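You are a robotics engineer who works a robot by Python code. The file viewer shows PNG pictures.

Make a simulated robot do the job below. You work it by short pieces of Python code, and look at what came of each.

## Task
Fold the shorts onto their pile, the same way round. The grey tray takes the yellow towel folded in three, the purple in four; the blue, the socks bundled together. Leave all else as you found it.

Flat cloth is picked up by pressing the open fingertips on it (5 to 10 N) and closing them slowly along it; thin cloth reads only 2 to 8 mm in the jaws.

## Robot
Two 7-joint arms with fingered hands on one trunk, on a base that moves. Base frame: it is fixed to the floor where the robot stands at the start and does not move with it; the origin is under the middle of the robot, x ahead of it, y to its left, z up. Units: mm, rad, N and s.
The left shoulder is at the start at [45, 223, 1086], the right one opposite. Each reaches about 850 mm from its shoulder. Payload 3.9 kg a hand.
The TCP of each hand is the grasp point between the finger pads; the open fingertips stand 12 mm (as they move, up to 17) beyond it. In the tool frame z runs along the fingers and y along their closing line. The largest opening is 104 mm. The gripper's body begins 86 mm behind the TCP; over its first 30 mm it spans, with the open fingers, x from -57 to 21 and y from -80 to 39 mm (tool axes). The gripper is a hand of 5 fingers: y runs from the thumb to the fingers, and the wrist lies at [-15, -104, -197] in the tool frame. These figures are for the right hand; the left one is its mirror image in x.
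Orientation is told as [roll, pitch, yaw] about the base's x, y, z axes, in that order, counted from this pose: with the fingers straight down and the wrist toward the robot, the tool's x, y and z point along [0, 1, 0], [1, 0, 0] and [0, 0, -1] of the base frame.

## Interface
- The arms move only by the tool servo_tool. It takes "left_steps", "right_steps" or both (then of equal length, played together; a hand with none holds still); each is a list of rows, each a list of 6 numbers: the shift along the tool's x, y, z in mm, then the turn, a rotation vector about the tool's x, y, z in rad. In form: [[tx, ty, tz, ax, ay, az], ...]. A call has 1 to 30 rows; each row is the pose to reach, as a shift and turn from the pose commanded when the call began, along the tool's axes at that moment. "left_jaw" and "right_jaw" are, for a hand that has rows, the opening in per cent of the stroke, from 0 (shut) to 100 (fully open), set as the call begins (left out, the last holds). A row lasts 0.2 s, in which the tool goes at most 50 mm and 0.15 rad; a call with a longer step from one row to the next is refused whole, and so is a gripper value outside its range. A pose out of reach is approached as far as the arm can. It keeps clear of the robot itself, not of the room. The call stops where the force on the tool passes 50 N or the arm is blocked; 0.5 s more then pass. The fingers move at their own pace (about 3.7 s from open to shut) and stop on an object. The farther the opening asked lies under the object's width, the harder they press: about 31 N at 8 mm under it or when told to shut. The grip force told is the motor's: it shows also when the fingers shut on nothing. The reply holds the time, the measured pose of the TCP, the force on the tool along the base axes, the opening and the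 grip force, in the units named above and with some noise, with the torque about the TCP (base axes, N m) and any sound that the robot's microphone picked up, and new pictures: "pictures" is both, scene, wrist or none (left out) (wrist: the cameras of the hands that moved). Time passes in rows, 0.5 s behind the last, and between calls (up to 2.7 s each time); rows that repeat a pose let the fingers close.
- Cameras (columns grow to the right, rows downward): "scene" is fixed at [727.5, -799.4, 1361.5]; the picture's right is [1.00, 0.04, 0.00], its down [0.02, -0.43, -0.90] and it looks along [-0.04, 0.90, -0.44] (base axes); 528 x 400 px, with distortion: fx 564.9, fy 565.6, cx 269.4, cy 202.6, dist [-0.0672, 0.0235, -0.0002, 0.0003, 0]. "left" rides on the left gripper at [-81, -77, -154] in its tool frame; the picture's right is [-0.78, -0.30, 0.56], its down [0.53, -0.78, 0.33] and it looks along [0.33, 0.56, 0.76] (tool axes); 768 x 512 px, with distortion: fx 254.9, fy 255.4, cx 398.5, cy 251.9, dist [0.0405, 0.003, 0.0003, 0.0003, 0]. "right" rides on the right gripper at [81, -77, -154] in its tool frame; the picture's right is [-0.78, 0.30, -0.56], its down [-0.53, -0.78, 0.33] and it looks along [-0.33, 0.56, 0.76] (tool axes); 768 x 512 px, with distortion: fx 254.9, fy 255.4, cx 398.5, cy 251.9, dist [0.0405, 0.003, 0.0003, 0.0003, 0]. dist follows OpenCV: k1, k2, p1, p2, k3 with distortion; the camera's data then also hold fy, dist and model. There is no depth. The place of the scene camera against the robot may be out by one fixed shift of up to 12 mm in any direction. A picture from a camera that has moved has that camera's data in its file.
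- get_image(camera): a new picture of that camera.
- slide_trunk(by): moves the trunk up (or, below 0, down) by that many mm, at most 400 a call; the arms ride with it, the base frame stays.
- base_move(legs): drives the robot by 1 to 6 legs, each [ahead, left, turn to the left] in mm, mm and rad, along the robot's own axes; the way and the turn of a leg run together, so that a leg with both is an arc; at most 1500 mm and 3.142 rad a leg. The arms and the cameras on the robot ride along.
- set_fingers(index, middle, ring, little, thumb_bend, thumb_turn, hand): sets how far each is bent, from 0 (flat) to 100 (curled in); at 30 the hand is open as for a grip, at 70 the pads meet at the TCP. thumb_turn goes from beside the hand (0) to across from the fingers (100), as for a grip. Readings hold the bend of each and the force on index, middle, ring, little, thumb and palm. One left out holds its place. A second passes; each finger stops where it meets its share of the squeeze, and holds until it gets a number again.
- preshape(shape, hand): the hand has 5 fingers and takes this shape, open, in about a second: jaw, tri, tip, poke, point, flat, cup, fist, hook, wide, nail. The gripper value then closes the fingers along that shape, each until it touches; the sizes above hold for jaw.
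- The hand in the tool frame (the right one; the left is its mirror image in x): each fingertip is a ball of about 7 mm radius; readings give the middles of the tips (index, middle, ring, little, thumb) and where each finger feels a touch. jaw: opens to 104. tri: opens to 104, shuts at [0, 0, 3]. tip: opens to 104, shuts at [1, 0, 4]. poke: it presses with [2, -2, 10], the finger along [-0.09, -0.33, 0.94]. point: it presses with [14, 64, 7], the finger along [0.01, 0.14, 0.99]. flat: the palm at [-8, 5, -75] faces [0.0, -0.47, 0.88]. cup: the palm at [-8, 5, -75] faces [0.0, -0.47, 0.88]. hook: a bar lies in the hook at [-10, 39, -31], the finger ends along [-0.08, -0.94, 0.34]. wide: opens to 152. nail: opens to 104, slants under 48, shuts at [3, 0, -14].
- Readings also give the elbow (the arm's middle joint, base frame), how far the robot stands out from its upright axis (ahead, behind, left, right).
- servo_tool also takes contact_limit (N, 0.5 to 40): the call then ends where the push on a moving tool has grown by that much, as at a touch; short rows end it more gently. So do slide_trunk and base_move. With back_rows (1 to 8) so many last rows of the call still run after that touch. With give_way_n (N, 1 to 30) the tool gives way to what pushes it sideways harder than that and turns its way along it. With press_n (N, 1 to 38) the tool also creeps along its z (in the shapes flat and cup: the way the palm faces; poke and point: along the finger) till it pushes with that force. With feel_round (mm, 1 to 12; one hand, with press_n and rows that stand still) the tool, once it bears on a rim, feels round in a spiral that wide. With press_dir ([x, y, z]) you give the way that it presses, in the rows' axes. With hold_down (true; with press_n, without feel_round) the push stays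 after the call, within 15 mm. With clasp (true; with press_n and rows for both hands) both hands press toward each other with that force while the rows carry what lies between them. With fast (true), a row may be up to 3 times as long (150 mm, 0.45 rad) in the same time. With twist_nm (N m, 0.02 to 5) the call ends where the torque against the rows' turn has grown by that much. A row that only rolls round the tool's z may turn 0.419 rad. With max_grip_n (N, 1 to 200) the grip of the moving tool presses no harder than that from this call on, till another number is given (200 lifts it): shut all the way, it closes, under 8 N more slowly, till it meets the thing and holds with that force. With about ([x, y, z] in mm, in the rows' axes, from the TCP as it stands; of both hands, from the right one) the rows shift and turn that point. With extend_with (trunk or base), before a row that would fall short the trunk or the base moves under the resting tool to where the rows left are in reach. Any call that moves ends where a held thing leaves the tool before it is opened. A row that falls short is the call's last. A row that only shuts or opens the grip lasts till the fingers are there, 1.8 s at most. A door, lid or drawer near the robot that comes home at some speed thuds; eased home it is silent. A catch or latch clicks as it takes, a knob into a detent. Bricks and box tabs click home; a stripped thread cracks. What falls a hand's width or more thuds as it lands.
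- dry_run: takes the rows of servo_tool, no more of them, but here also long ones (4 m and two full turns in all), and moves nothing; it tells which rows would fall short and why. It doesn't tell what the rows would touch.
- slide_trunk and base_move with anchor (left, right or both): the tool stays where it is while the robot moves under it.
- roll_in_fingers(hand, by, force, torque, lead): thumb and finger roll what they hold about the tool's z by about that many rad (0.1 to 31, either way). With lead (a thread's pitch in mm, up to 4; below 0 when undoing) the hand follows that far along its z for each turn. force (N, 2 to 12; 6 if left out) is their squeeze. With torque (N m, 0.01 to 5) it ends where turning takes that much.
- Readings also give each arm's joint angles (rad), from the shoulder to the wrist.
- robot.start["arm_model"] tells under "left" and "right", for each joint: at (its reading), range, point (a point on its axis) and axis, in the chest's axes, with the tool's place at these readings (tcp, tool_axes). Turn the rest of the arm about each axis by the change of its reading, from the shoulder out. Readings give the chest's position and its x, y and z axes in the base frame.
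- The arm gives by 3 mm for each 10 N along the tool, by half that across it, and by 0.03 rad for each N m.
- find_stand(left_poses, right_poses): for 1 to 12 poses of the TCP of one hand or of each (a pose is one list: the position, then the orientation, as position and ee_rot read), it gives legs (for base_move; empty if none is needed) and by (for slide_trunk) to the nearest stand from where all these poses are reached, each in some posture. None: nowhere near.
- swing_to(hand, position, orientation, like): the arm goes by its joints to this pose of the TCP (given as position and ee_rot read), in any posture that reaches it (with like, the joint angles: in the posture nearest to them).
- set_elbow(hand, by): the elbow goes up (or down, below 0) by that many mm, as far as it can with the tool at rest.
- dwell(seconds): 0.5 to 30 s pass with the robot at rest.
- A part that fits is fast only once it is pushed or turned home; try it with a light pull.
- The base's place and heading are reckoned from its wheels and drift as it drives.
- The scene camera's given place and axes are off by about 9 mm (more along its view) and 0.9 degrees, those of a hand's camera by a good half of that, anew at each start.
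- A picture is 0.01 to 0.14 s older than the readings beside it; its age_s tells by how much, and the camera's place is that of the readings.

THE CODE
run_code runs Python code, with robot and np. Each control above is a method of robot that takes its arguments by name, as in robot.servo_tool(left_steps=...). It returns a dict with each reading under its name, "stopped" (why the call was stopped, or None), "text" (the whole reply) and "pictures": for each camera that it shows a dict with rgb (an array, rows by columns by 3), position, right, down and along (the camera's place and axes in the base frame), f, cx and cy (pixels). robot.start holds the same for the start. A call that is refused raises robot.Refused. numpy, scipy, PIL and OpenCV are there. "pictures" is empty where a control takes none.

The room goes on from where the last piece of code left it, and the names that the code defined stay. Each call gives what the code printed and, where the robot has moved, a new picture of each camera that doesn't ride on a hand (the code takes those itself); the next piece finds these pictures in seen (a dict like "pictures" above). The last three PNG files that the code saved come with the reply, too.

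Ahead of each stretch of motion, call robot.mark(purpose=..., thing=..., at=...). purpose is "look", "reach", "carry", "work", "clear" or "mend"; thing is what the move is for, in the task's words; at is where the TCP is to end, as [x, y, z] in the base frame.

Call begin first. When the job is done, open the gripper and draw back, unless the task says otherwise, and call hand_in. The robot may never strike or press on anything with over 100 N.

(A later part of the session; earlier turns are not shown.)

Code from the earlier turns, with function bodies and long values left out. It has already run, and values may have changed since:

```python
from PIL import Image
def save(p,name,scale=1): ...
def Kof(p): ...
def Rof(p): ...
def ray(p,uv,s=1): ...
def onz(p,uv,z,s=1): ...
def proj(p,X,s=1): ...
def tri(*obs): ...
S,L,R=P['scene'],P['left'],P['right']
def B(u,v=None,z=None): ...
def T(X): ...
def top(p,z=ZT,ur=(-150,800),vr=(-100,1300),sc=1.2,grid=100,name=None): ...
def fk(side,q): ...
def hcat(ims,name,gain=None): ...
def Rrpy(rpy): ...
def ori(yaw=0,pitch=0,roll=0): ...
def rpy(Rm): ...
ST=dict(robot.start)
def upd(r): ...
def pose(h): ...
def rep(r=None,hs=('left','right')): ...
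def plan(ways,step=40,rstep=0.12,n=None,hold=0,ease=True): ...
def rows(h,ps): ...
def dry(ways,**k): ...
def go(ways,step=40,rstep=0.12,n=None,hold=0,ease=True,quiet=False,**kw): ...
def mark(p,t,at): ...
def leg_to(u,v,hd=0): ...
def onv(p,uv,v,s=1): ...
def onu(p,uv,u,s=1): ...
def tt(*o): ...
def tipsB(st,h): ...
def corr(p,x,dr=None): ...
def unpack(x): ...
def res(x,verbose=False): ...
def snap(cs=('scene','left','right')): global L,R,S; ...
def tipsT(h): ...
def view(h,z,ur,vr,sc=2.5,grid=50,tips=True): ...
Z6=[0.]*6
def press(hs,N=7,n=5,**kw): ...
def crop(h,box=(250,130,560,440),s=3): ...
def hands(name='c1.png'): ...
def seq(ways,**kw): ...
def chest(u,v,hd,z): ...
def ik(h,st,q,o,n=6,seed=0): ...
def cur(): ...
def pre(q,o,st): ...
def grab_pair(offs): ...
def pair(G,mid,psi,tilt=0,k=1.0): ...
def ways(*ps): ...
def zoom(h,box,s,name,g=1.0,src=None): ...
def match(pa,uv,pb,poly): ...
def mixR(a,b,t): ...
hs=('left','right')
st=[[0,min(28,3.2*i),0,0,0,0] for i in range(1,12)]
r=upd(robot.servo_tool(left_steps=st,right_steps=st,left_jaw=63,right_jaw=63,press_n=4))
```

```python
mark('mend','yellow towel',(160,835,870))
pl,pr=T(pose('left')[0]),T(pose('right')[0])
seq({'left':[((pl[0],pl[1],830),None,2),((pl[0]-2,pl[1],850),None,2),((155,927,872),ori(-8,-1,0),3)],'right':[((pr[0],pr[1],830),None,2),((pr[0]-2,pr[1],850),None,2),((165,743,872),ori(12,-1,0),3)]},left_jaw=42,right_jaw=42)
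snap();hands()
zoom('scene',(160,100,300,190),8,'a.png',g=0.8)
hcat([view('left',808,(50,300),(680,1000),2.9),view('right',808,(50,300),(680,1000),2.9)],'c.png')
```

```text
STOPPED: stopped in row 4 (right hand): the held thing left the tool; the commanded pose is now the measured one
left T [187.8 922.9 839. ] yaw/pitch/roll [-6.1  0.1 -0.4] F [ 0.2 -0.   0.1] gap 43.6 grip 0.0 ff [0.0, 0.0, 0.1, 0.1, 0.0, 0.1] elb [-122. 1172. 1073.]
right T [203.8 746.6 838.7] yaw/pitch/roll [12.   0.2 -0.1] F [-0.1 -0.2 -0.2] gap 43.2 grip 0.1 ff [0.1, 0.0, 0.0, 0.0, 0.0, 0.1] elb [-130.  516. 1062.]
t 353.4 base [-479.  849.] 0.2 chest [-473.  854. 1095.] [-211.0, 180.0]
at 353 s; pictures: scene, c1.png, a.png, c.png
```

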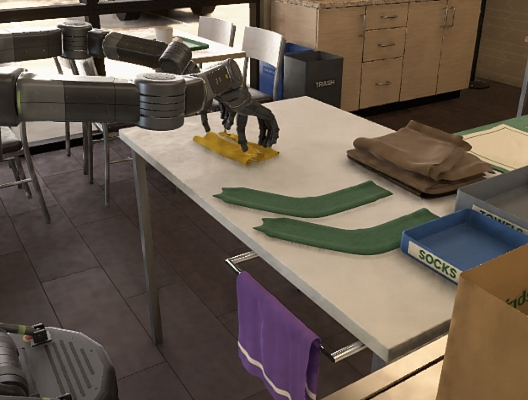

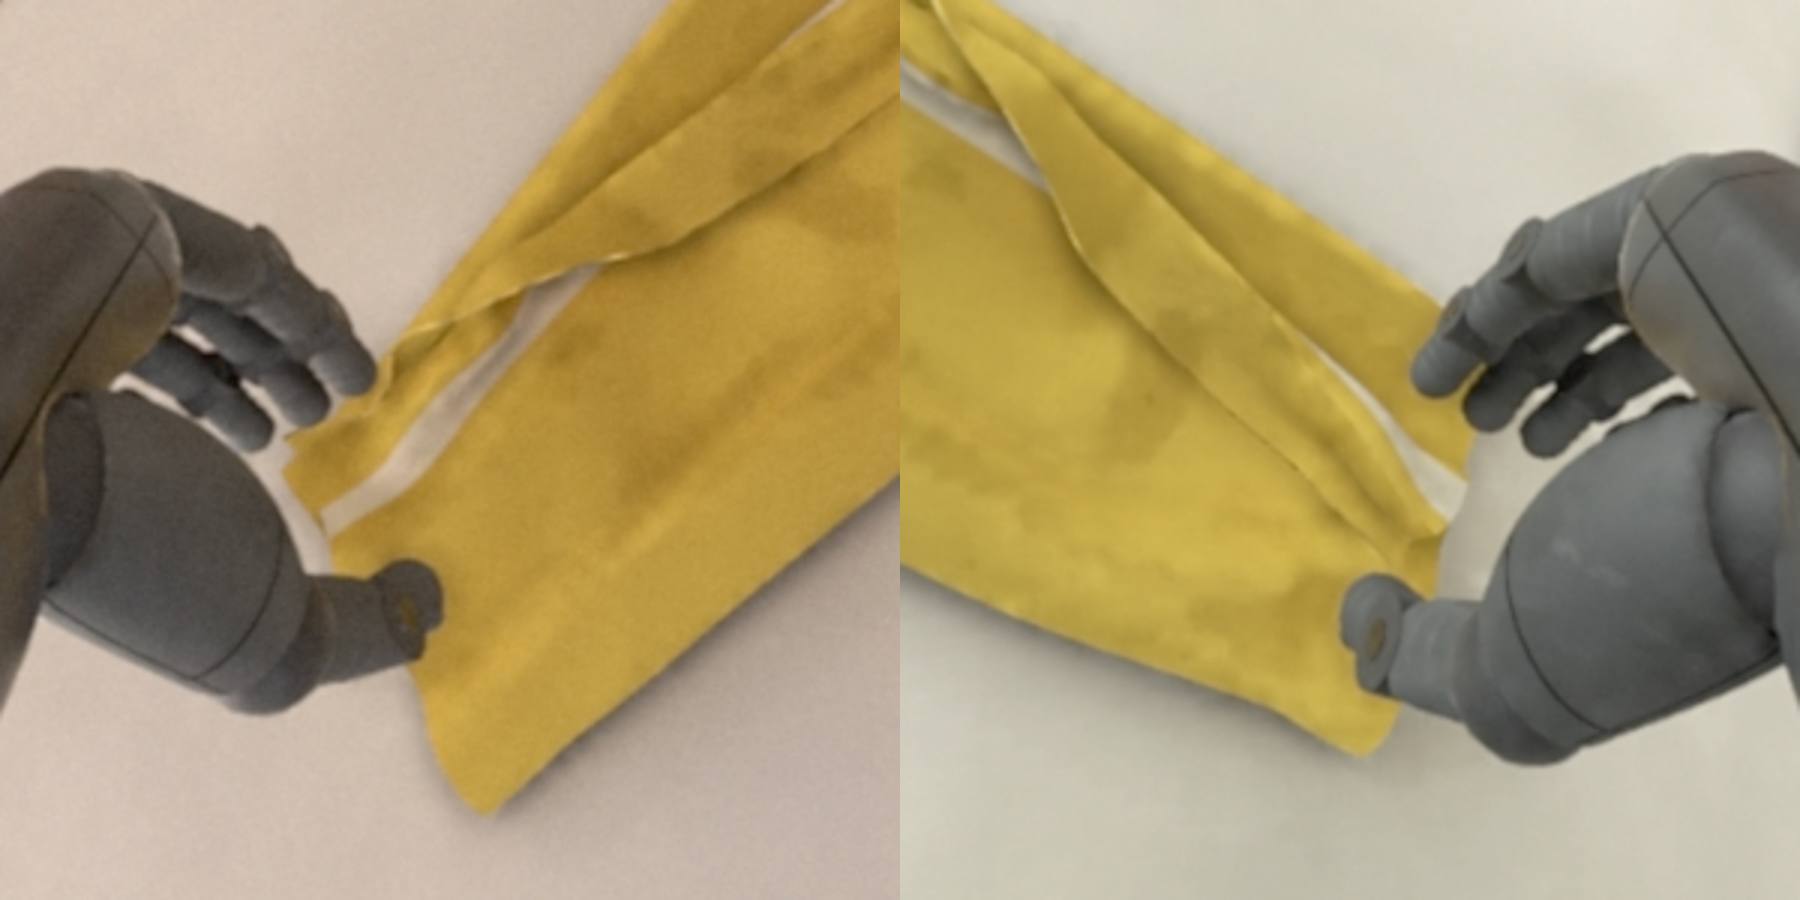

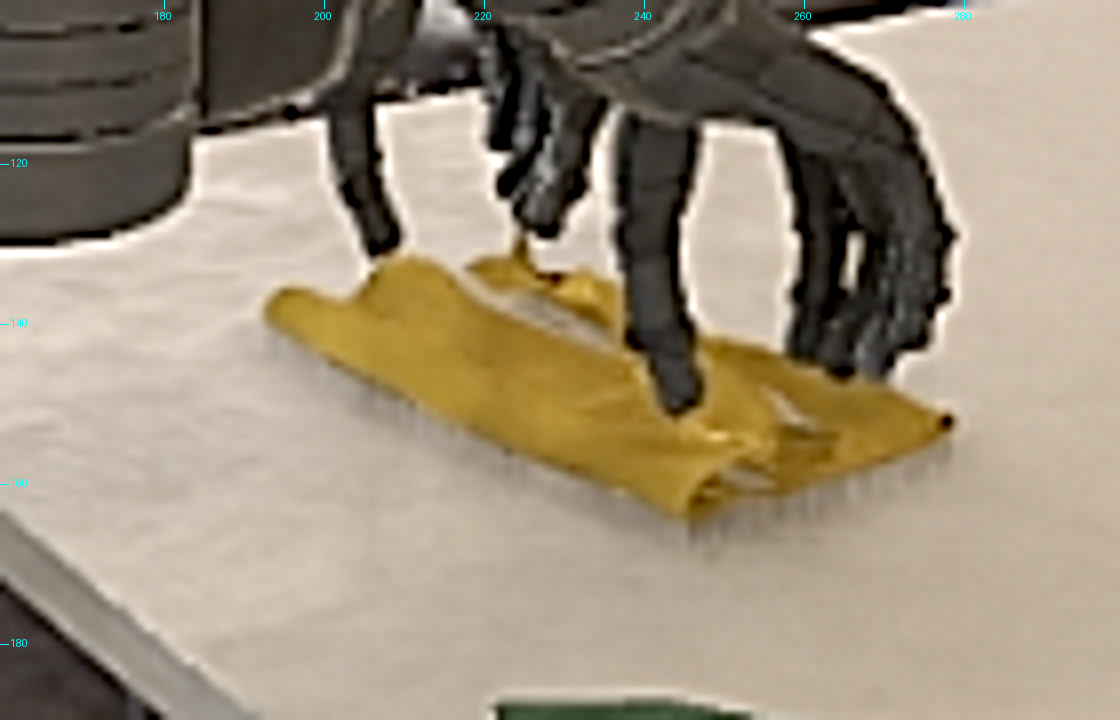

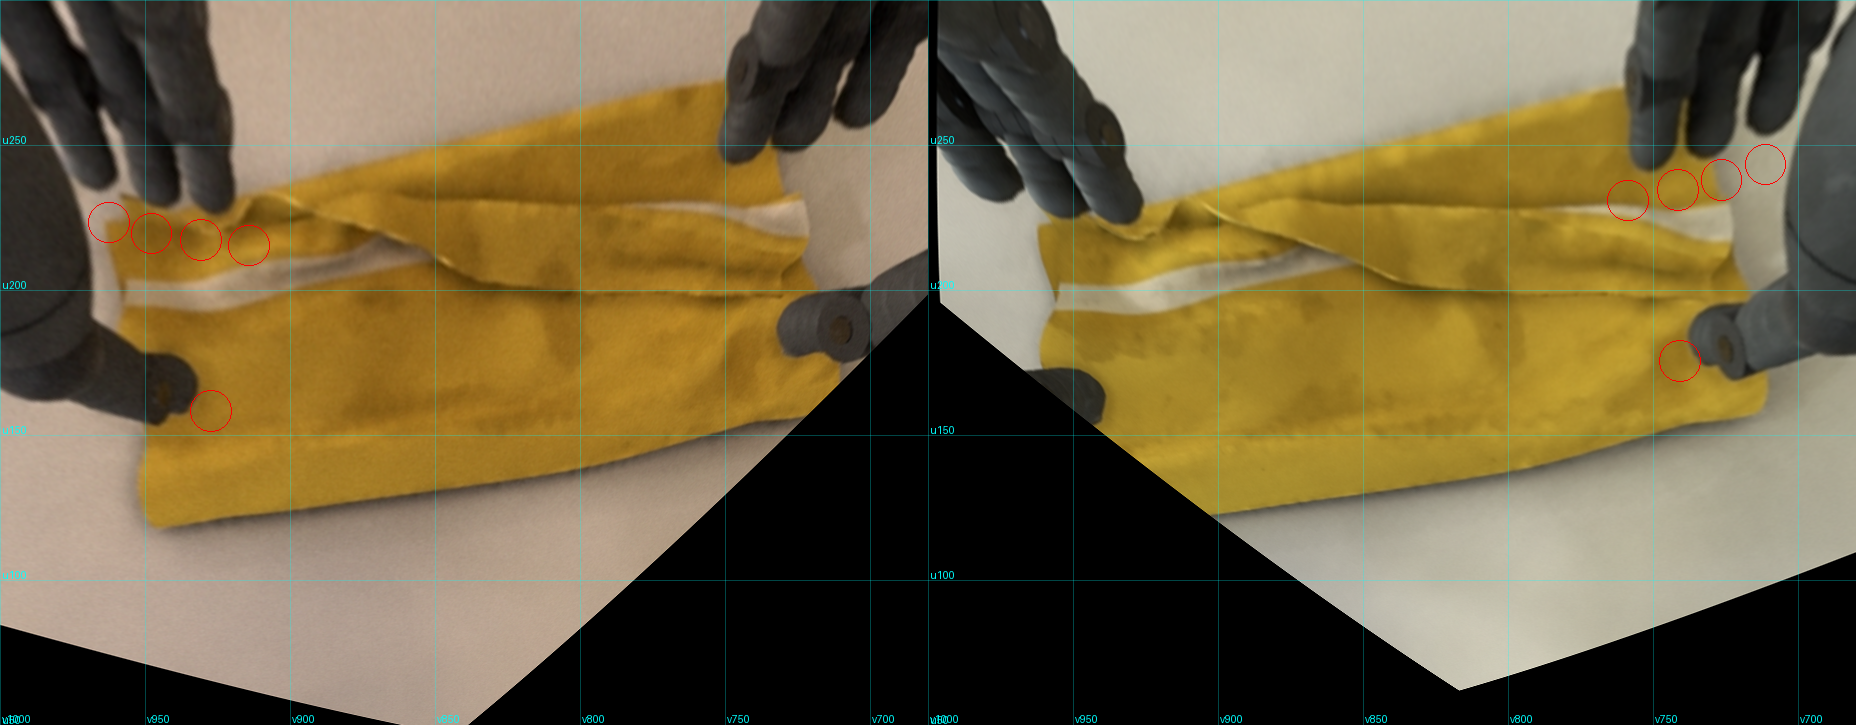

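```python
mark('mend','yellow towel',(158,834,815))
seq({'left':[((175,924,852),ori(-4,-1,0),2),((143,925,848),ori(0,-1,0),3),((143,925,824),None,3)],'right':[((195,745,852),ori(15,-1,0),2),((174,742,848),ori(20,-1,0),3),((174,742,824),None,3)]},left_jaw=45,right_jaw=45)
snap()
hcat([view('left',808,(50,300),(680,1000),2.9),view('right',808,(50,300),(680,1000),2.9)],'c.png')
```

```text
left T [142.6 925.4 823.4] yaw/pitch/roll [-0.1 -0.9  0. ] F [0.1 0.1 0.3] gap 46.8 grip 0.1 ff [0.0, 0.0, 0.1, 0.0, 0.1, 0.1] elb [-129. 1190. 1070.]
right T [174.3 741.8 824.7] yaw/pitch/roll [19.9 -0.8 -0.1] F [-0.  -0.4  1.2] gap 46.4 grip 0.1 ff [0.1, 0.1, 0.0, 0.1, 0.0, 0.0] elb [-142.  490. 1053.]
t 355.5 base [-479.  849.] 0.2 chest [-473.  854. 1096.] [-211.0, 180.0]
at 356 s; pictures: scene, c.png
```

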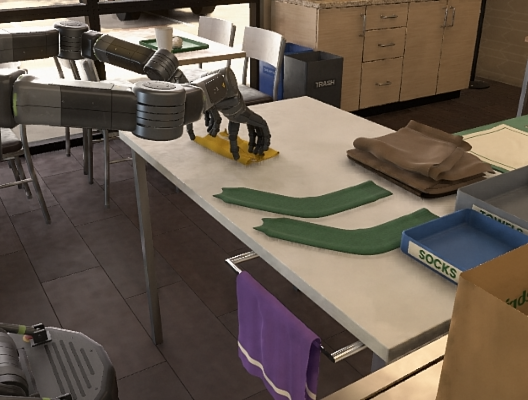

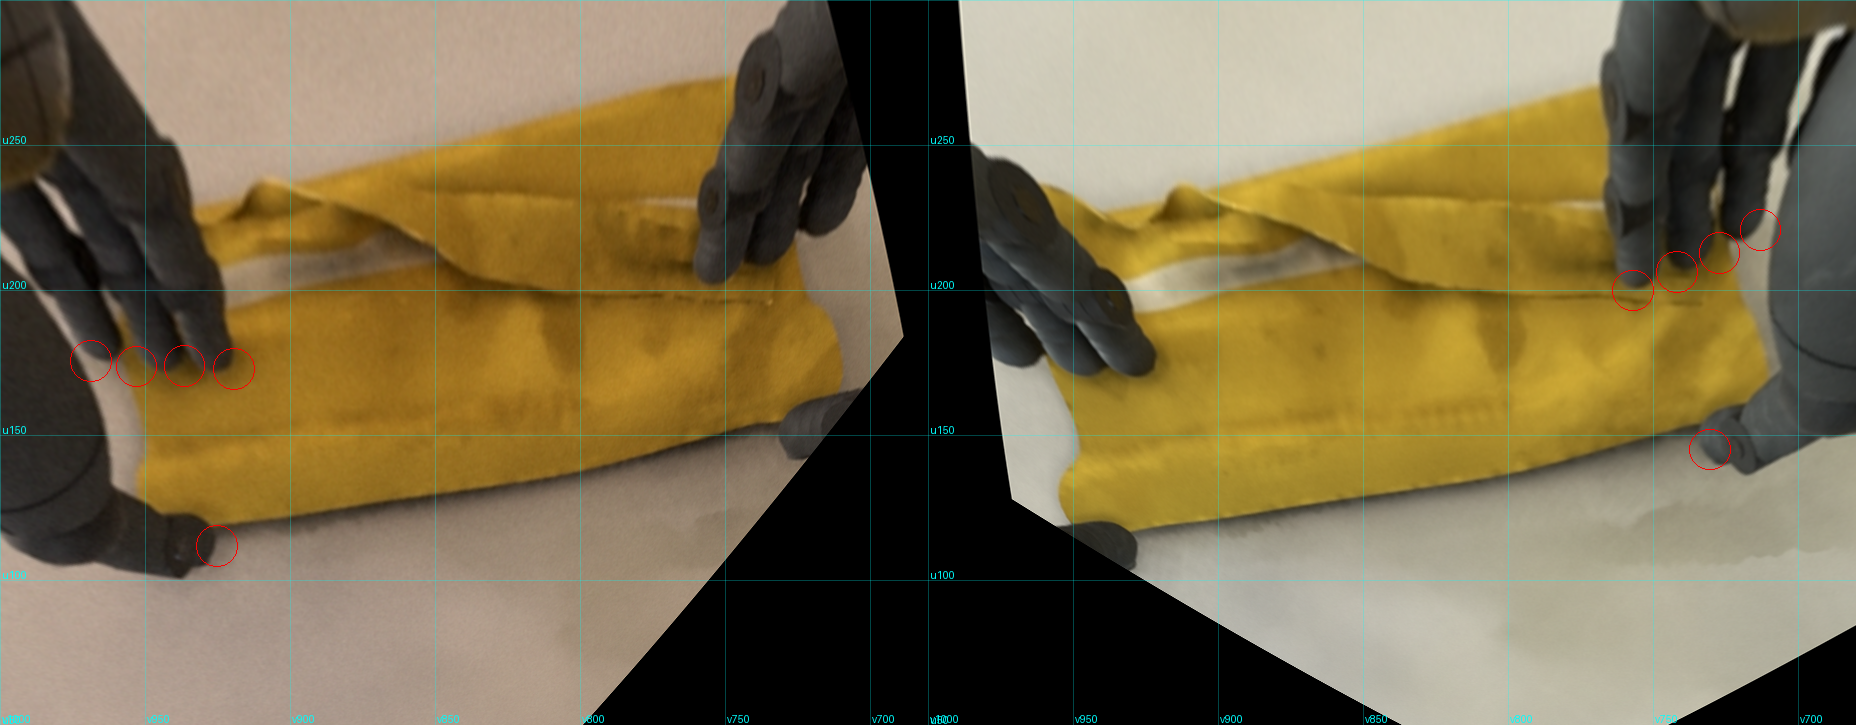

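```python
seq({'right':[((171,740,833),ori(17,-1,0),2),((168,739,831),ori(15,-1,0),2),((168,739,822),None,2)],'left':[((142,925,824),None,4),((142,925,822),None,2)]},right_jaw=33,left_jaw=43)
press(hs,6,6)
press(hs,6,10,left_jaw=0,right_jaw=0,max_grip_n=12)
snap();hands()
zoom('scene',(160,100,300,190),8,'a.png',g=0.8)
print(ST['left_fingertips'],ST['right_fingertips'])
```

```text
right T [167.9 739.4 821.5] yaw/pitch/roll [15.2 -1.2  0.3] F [-0.1 -0.2  0. ] gap 33.8 grip 0.0 ff [0.1, 0.1, 0.0, 0.0, 0.0, 0.0] elb [-143.  487. 1051.]
left T [142.5 924.6 822.8] yaw/pitch/roll [ 0.2 -0.9  0. ] F [ 0.3 -0.1  0.4] gap 45.0 grip 0.0 ff [0.1, 0.0, 0.1, 0.1, 0.0, 0.1] elb [-128. 1188. 1070.]
t 357.1 base [-479.  849.] 0.2 chest [-473.  854. 1096.] [-211.0, 180.0]
left T [142.8 924.7 814. ] yaw/pitch/roll [ 0.2 -0.6  0. ] F [ 0.6 -0.2  5.6] gap 45.4 grip 0.2 ff [0.1, 0.0, 0.0, 0.1, 0.0, 0.0] elb [-129. 1187. 1064.]
right T [167.6 739.1 814.6] yaw/pitch/roll [15.2 -0.7  0.3] F [ 0.2 -0.3  5.7] gap 33.8 grip 0.1 ff [0.1, 0.0, 0.1, 0.0, 0.1, 0.0] elb [-145.  487. 1046.]
t 358.4 base [-479.  849.] 0.2 chest [-474.  854. 1096.] [-211.0, 180.0]
left T [142.7 924.  815.1] yaw/pitch/roll [ 0.2 -0.7 -0.1] F [-0.3 -0.2  6. ] gap 0.0 grip 12.1 ff [0.1, 0.0, 0.1, 0.0, 0.0, 0.0] elb [-128. 1187. 1064.]
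right T [167.2 740.  814.6] yaw/pitch/roll [15.4 -1.   0.4] F [-1.5  0.4  5.8] gap 0.0 grip 12.2 ff [0.0, 0.0, 0.0, 0.0, 0.1, 0.0] elb [-144.  489. 1046.]
t 362.8 base [-479.  849.] 0.2 chest [-475.  854. 1096.] [-211.0, 180.0]
[[-7.0, 5.3, 4.8], [10.7, 5.7, 4.5], [28.3, -0.1, 1.5], [43.6, 2.4, -11.8], [-0.6, -12.4, 4.9]] [[6.5, 5.0, 5.2], [-10.3, 5.9, 4.1], [-28.4, -1.0, 1.2], [-43.6, 1.2, -12.6], [0.9, -7.7, 4.1]]
at 364 s; pictures: scene, c1.png, a.png
```

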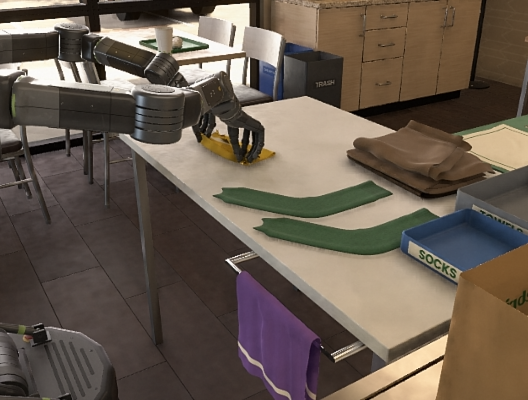

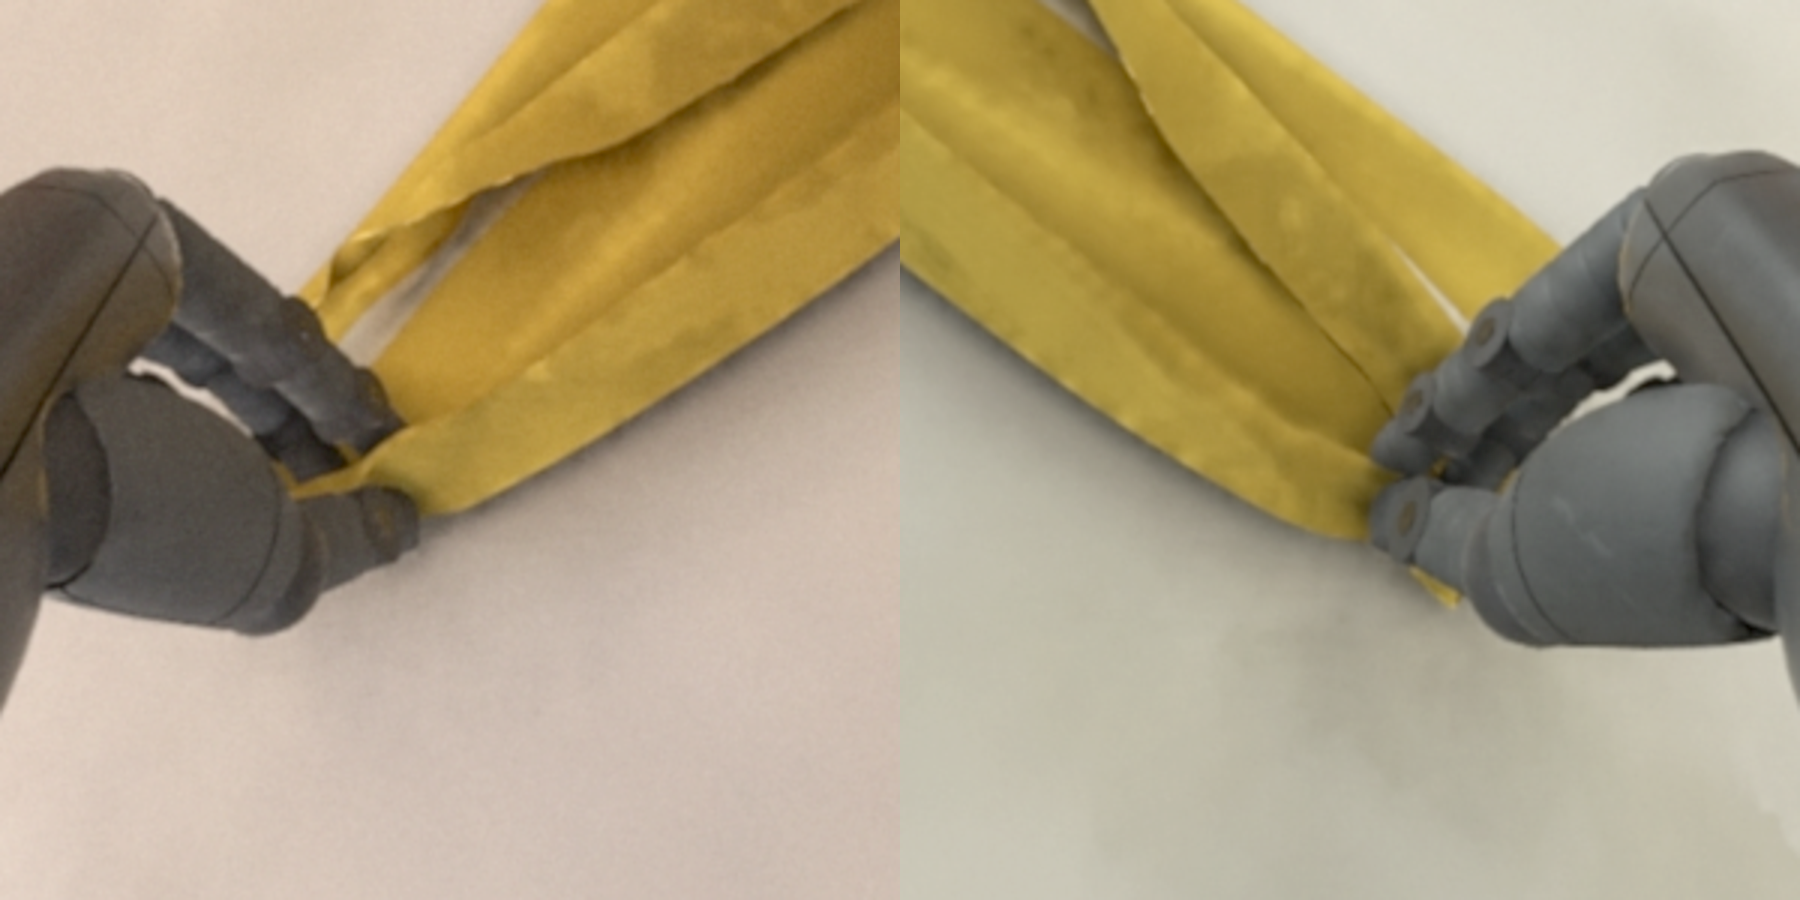

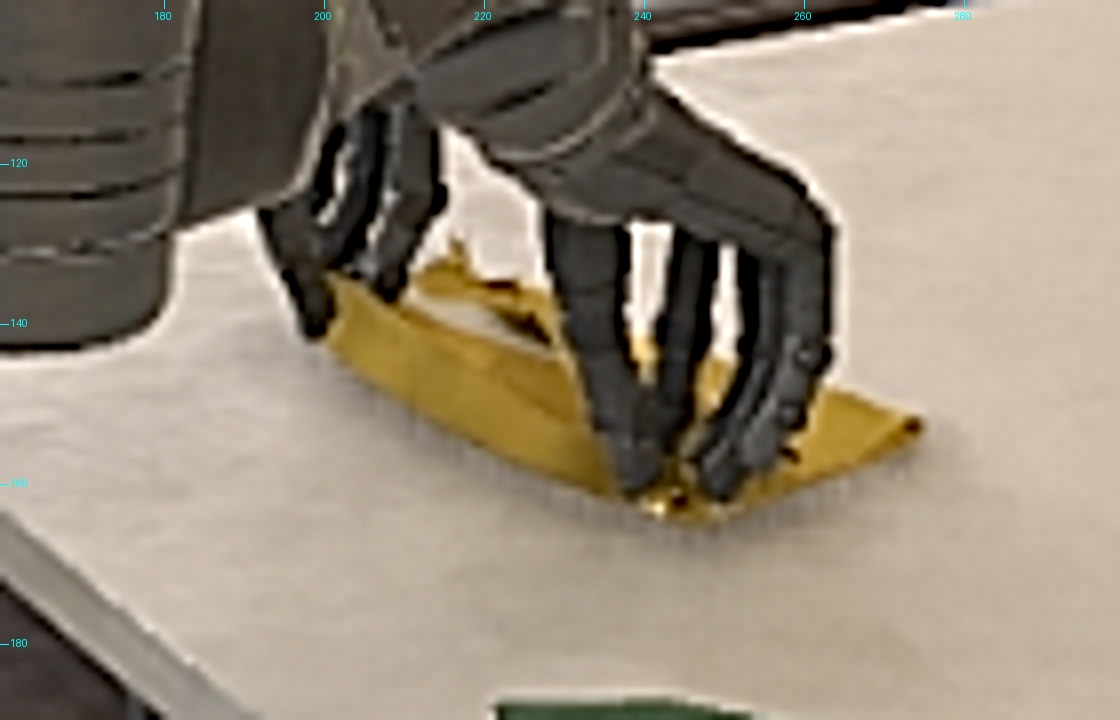

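```python
G=grab_pair({'left':(0,0,0),'right':(0,0,0)})
mark('mend','yellow towel',(240,834,950))
W=ways(pair(G,(162,832,845),0),pair(G,(200,833,895),-3,0,1.01),pair(G,(240,834,950),-7.6,0,1.015))
go(W,step=18,hold=2)
snap();hands()
zoom('scene',(180,60,320,190),7,'a.png',g=0.8)
hcat([Image.fromarray(L['rgb']),Image.fromarray(R['rgb'])],'b.png')
```

```text
pinches {'left': array([142.674, 923.986, 815.1  ]), 'right': array([167.179, 740.02 , 814.6  ])} mid [154.927 832.003 814.85 ]
left T [240.2 928.3 946. ] yaw/pitch/roll [-7.7 -1.   0.2] F [-0.  -0.2  0.3] gap 0.0 grip 12.3 ff [0.0, 0.1, 0.0, 0.0, 0.0, 0.0] elb [-112. 1124. 1118.]
right T [241.2 740.  946. ] yaw/pitch/roll [ 7.6 -1.3  0.1] F [ 0.   0.2 -0.1] gap 0.0 grip 12.2 ff [0.0, 0.0, 0.1, 0.1, 0.0, 0.0] elb [-117.  555. 1111.]
t 366.8 base [-479.  849.] 0.2 chest [-472.  854. 1095.] [-211.0, 180.0]
at 367 s; pictures: scene, c1.png, a.png, b.png
```

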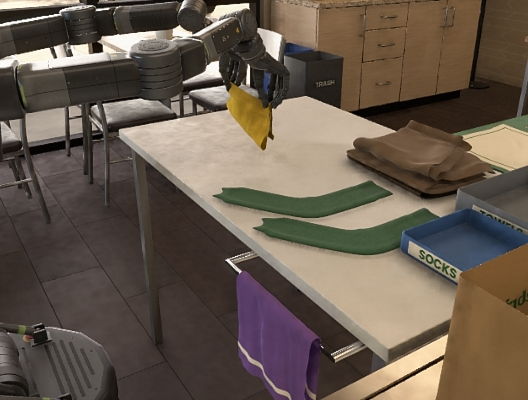

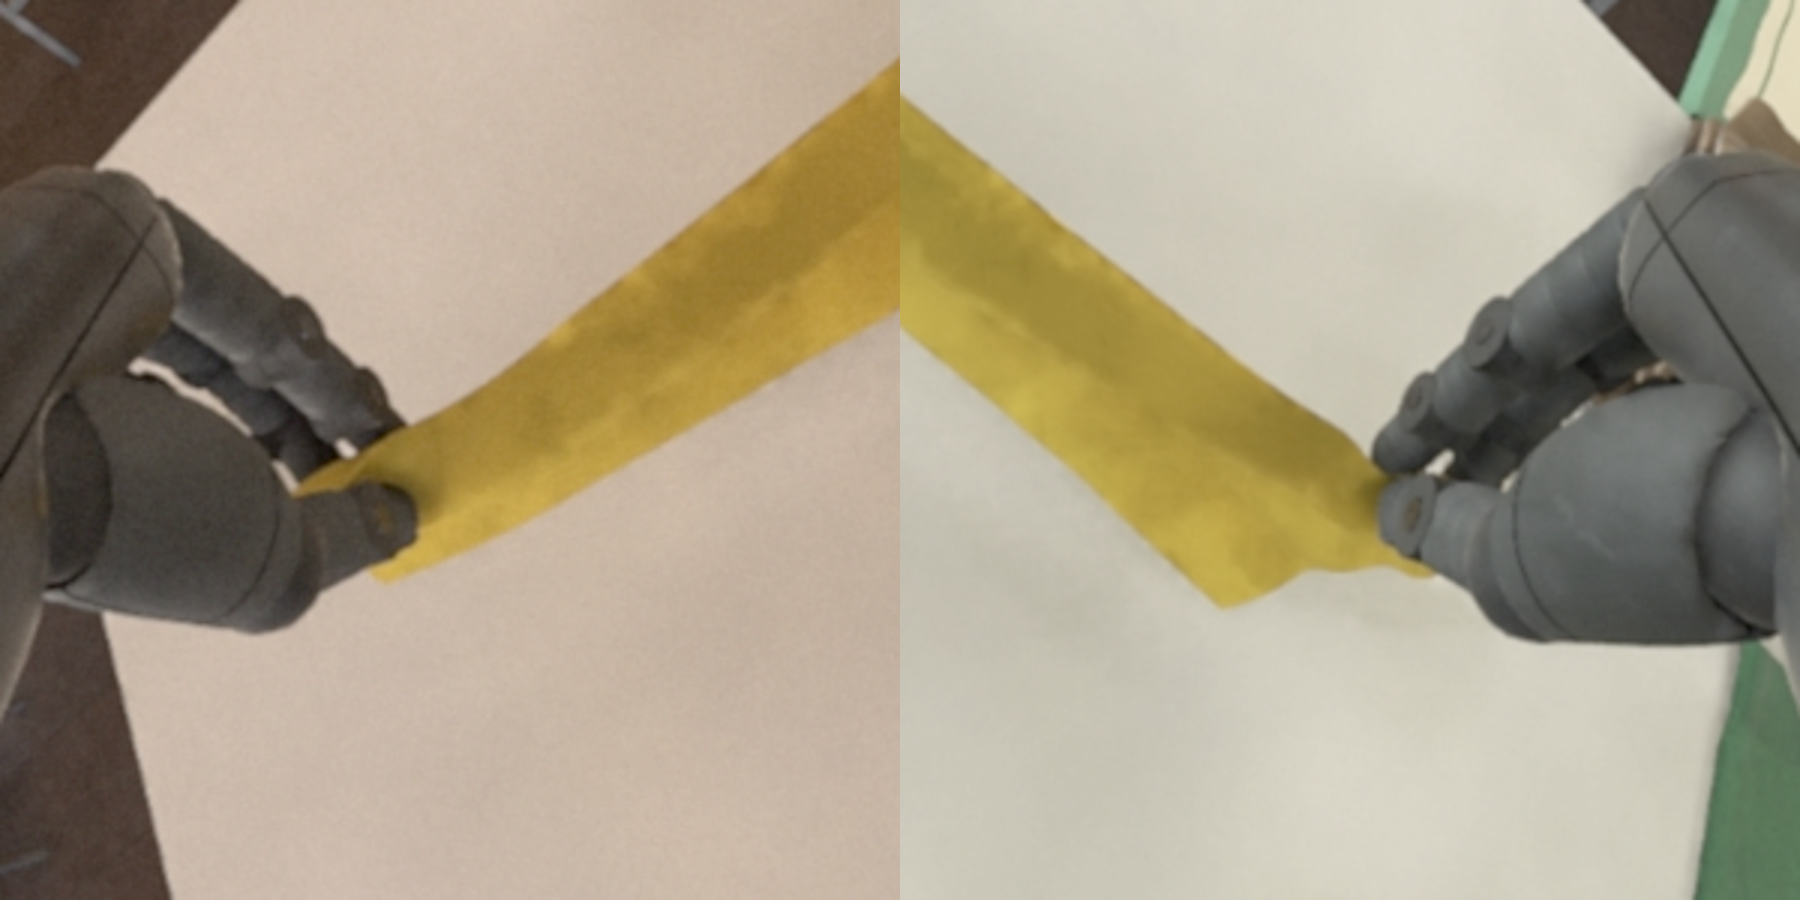

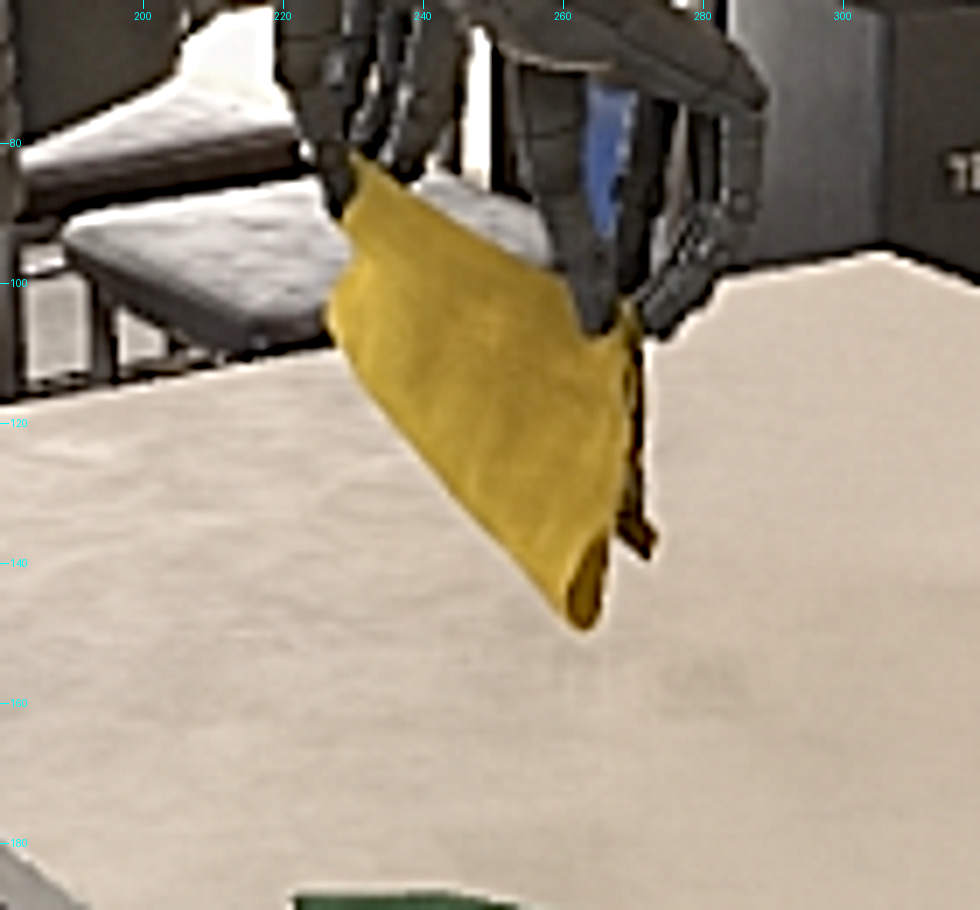

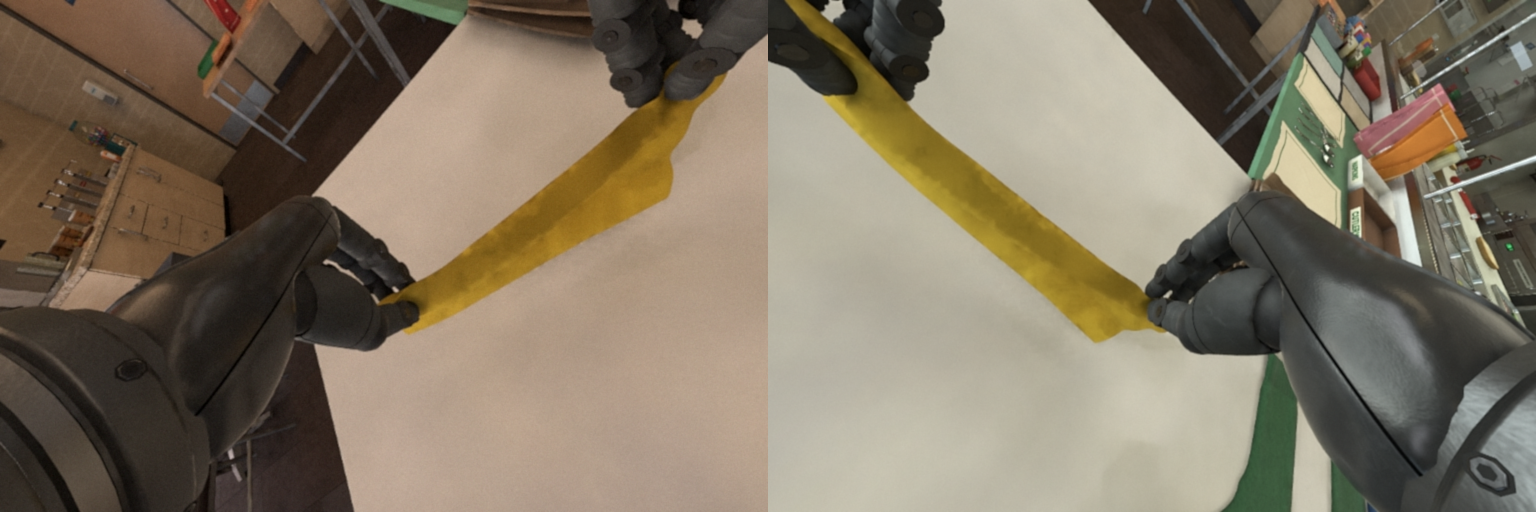

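```python
mark('mend','yellow towel',(140,834,824))
W=ways(pair(G,(222,834,918),-7.6,0,1.015),pair(G,(168,834,862),-7.6,-5,1.015),pair(G,(132,834,830),-7.6,-12,1.015),pair(G,(137,834,822),-7.6,-14,1.015))
go(W,step=16)
snap()
im1=zoom('scene',(160,100,300,190),6,None,g=0.8)
p3=pair(G,(139,834,825),-7.6,-11,1.015)
seq({h:[(*p3[h],3),(*p3[h],5)] for h in hs},left_jaw=48,right_jaw=48)
snap();hands()
hcat([im1,zoom('scene',(160,100,300,190),6,None,g=0.8)],'a.png')
hcat([view('left',808,(50,300),(680,1000),2.9),view('right',808,(50,300),(680,1000),2.9)],'c.png')
```

```text
left T [136.9 926.8 823.8] yaw/pitch/roll [ -7.9 -14.5  -2.4] F [-0.3 -0.5  2. ] gap 0.0 grip 11.5 ff [0.1, 0.1, 0.0, 0.0, 0.1, 0.1] elb [-123. 1175. 1068.]
right T [135.7 739.8 822. ] yaw/pitch/roll [  8.1 -14.8   2.2] F [-0.2  0.3  1.4] gap 0.0 grip 11.4 ff [0.1, 0.0, 0.1, 0.0, 0.0, 0.0] elb [-136.  504. 1056.]
t 370.4 base [-479.  849.] 0.2 chest [-473.  854. 1095.] [-211.0, 180.0]
left T [138.9 928.5 824.2] yaw/pitch/roll [ -7.3 -11.8  -1.6] F [-0.1  0.1  0.4] gap 49.7 grip 0.0 ff [0.1, 0.0, 0.0, 0.1, 0.0, 0.0] elb [-126. 1181. 1069.]
right T [139.7 739.4 824.3] yaw/pitch/roll [  8.  -11.9   2.1] F [-0.3 -0.1  0.1] gap 49.3 grip 0.1 ff [0.0, 0.0, 0.0, 0.1, 0.0, 0.0] elb [-137.  498. 1060.]
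t 372.3 base [-479.  849.] 0.2 chest [-473.  854. 1096.] [-211.0, 180.0]
at 372 s; pictures: scene, c1.png, a.png, c.png
```

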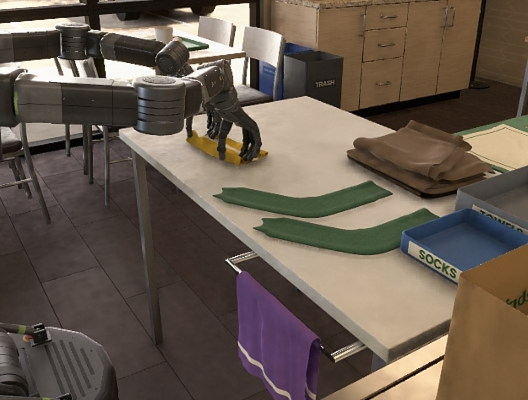

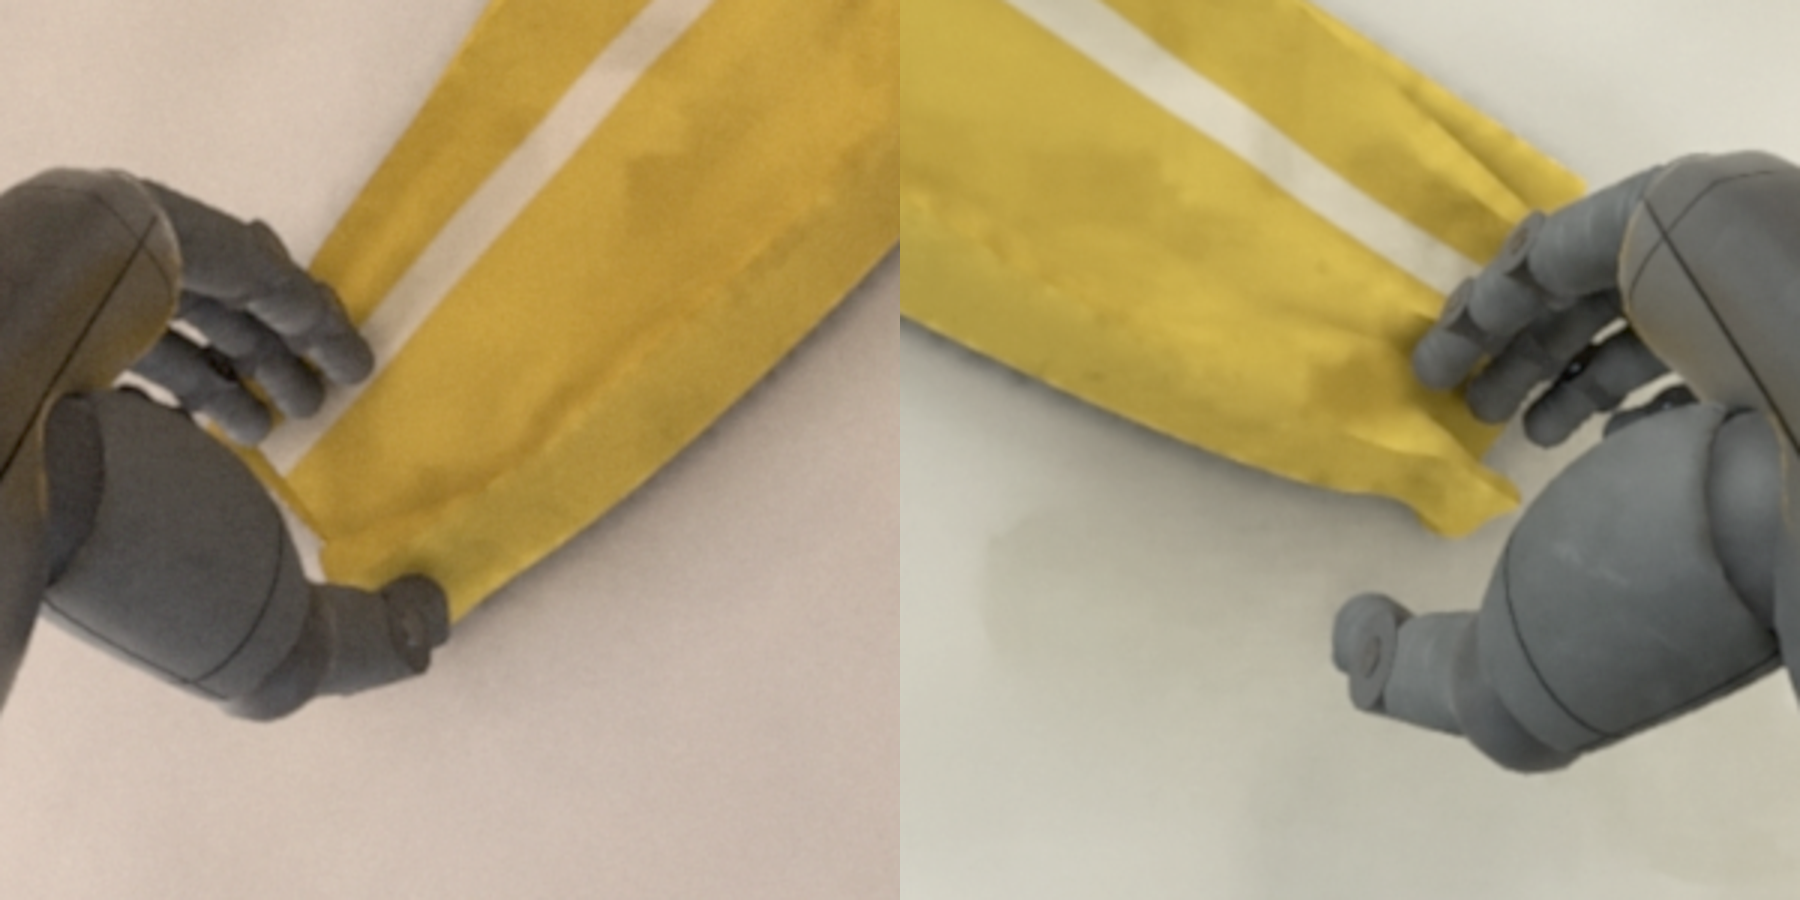

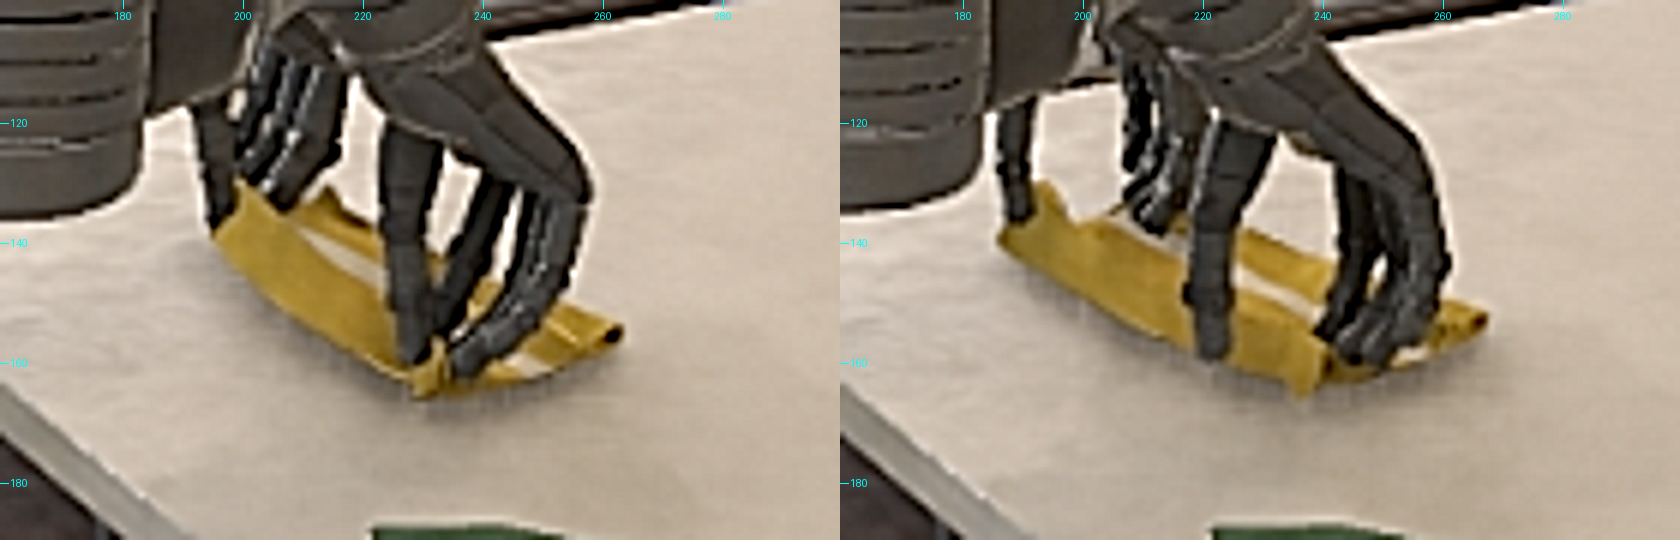

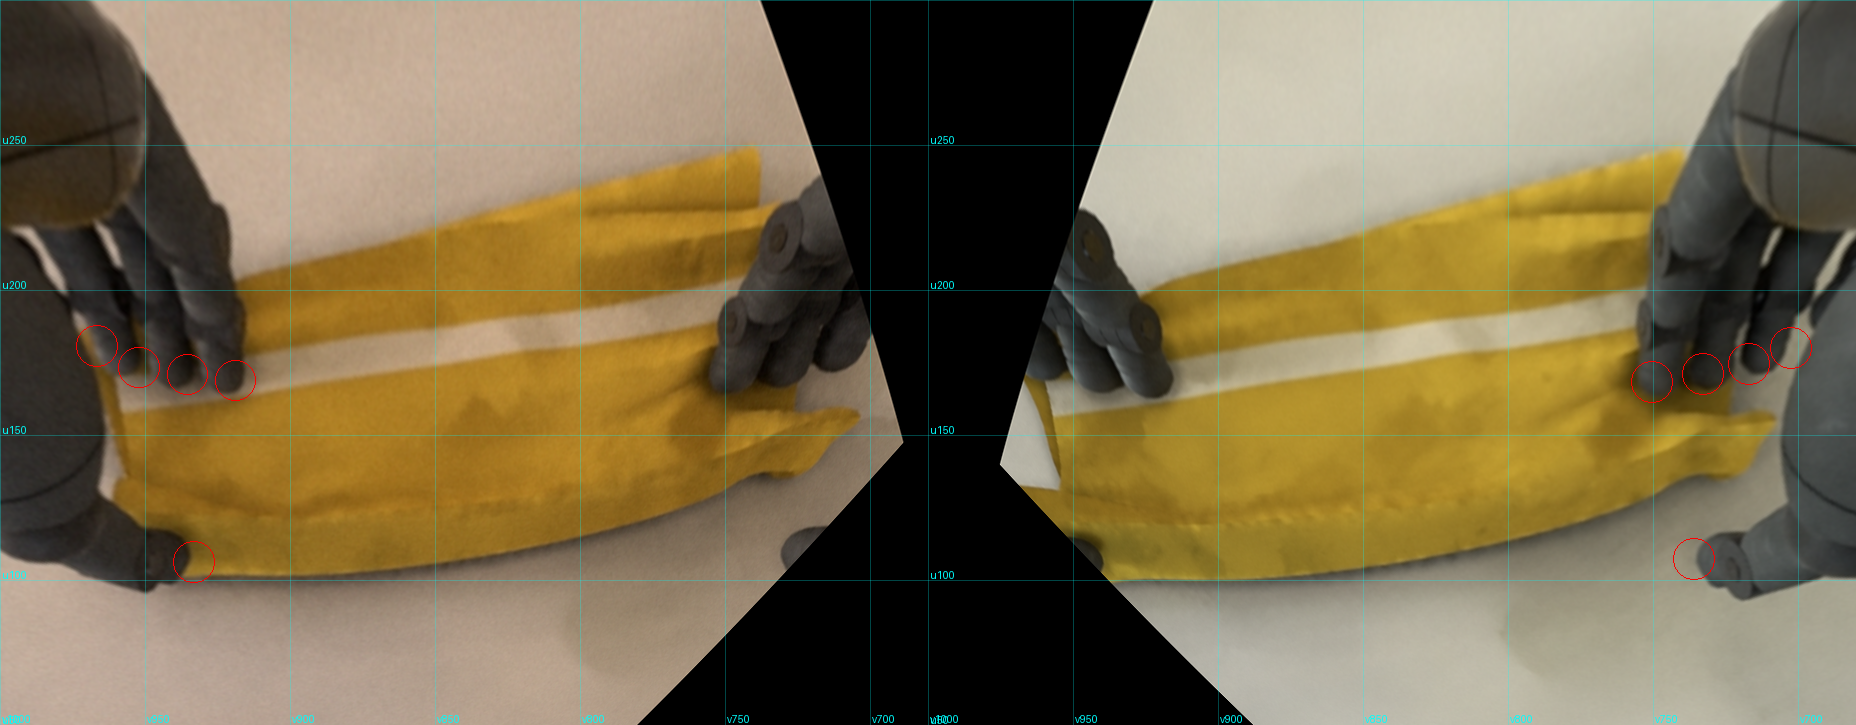

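```python
mark('clear','yellow towel',(140,834,900))
pl,pr=T(pose('left')[0]),T(pose('right')[0])
seq({'left':[((pl[0],pl[1],850),None,2),((120,985,915),ori(-10,0,0),5)],'right':[((pr[0],pr[1],850),None,2),((165,725,905),ori(35,0,0),5)]})
snap();hands()
zoom('scene',(160,100,300,190),8,'a.png',g=0.8)
hcat([view('left',808,(50,300),(680,1000),2.9),view('right',808,(50,300),(680,1000),2.9)],'c.png')
```

```text
left T [120.3 984.9 914.8] yaw/pitch/roll [-10.1   0.1   0.2] F [ 0.2 -0.1  0.4] gap 49.7 grip 0.0 ff [0.1, 0.0, 0.0, 0.1, 0.0, 0.0] elb [-164. 1261. 1107.]
right T [165.2 724.7 904.5] yaw/pitch/roll [34.8 -0.  -0.1] F [-0.2 -0.1  0. ] gap 49.3 grip 0.1 ff [0.0, 0.0, 0.0, 0.0, 0.0, 0.0] elb [-153.  467. 1074.]
t 374.2 base [-479.  849.] 0.2 chest [-473.  855. 1096.] [-211.0, 180.0]
at 374 s; pictures: scene, c1.png, a.png, c.png
```

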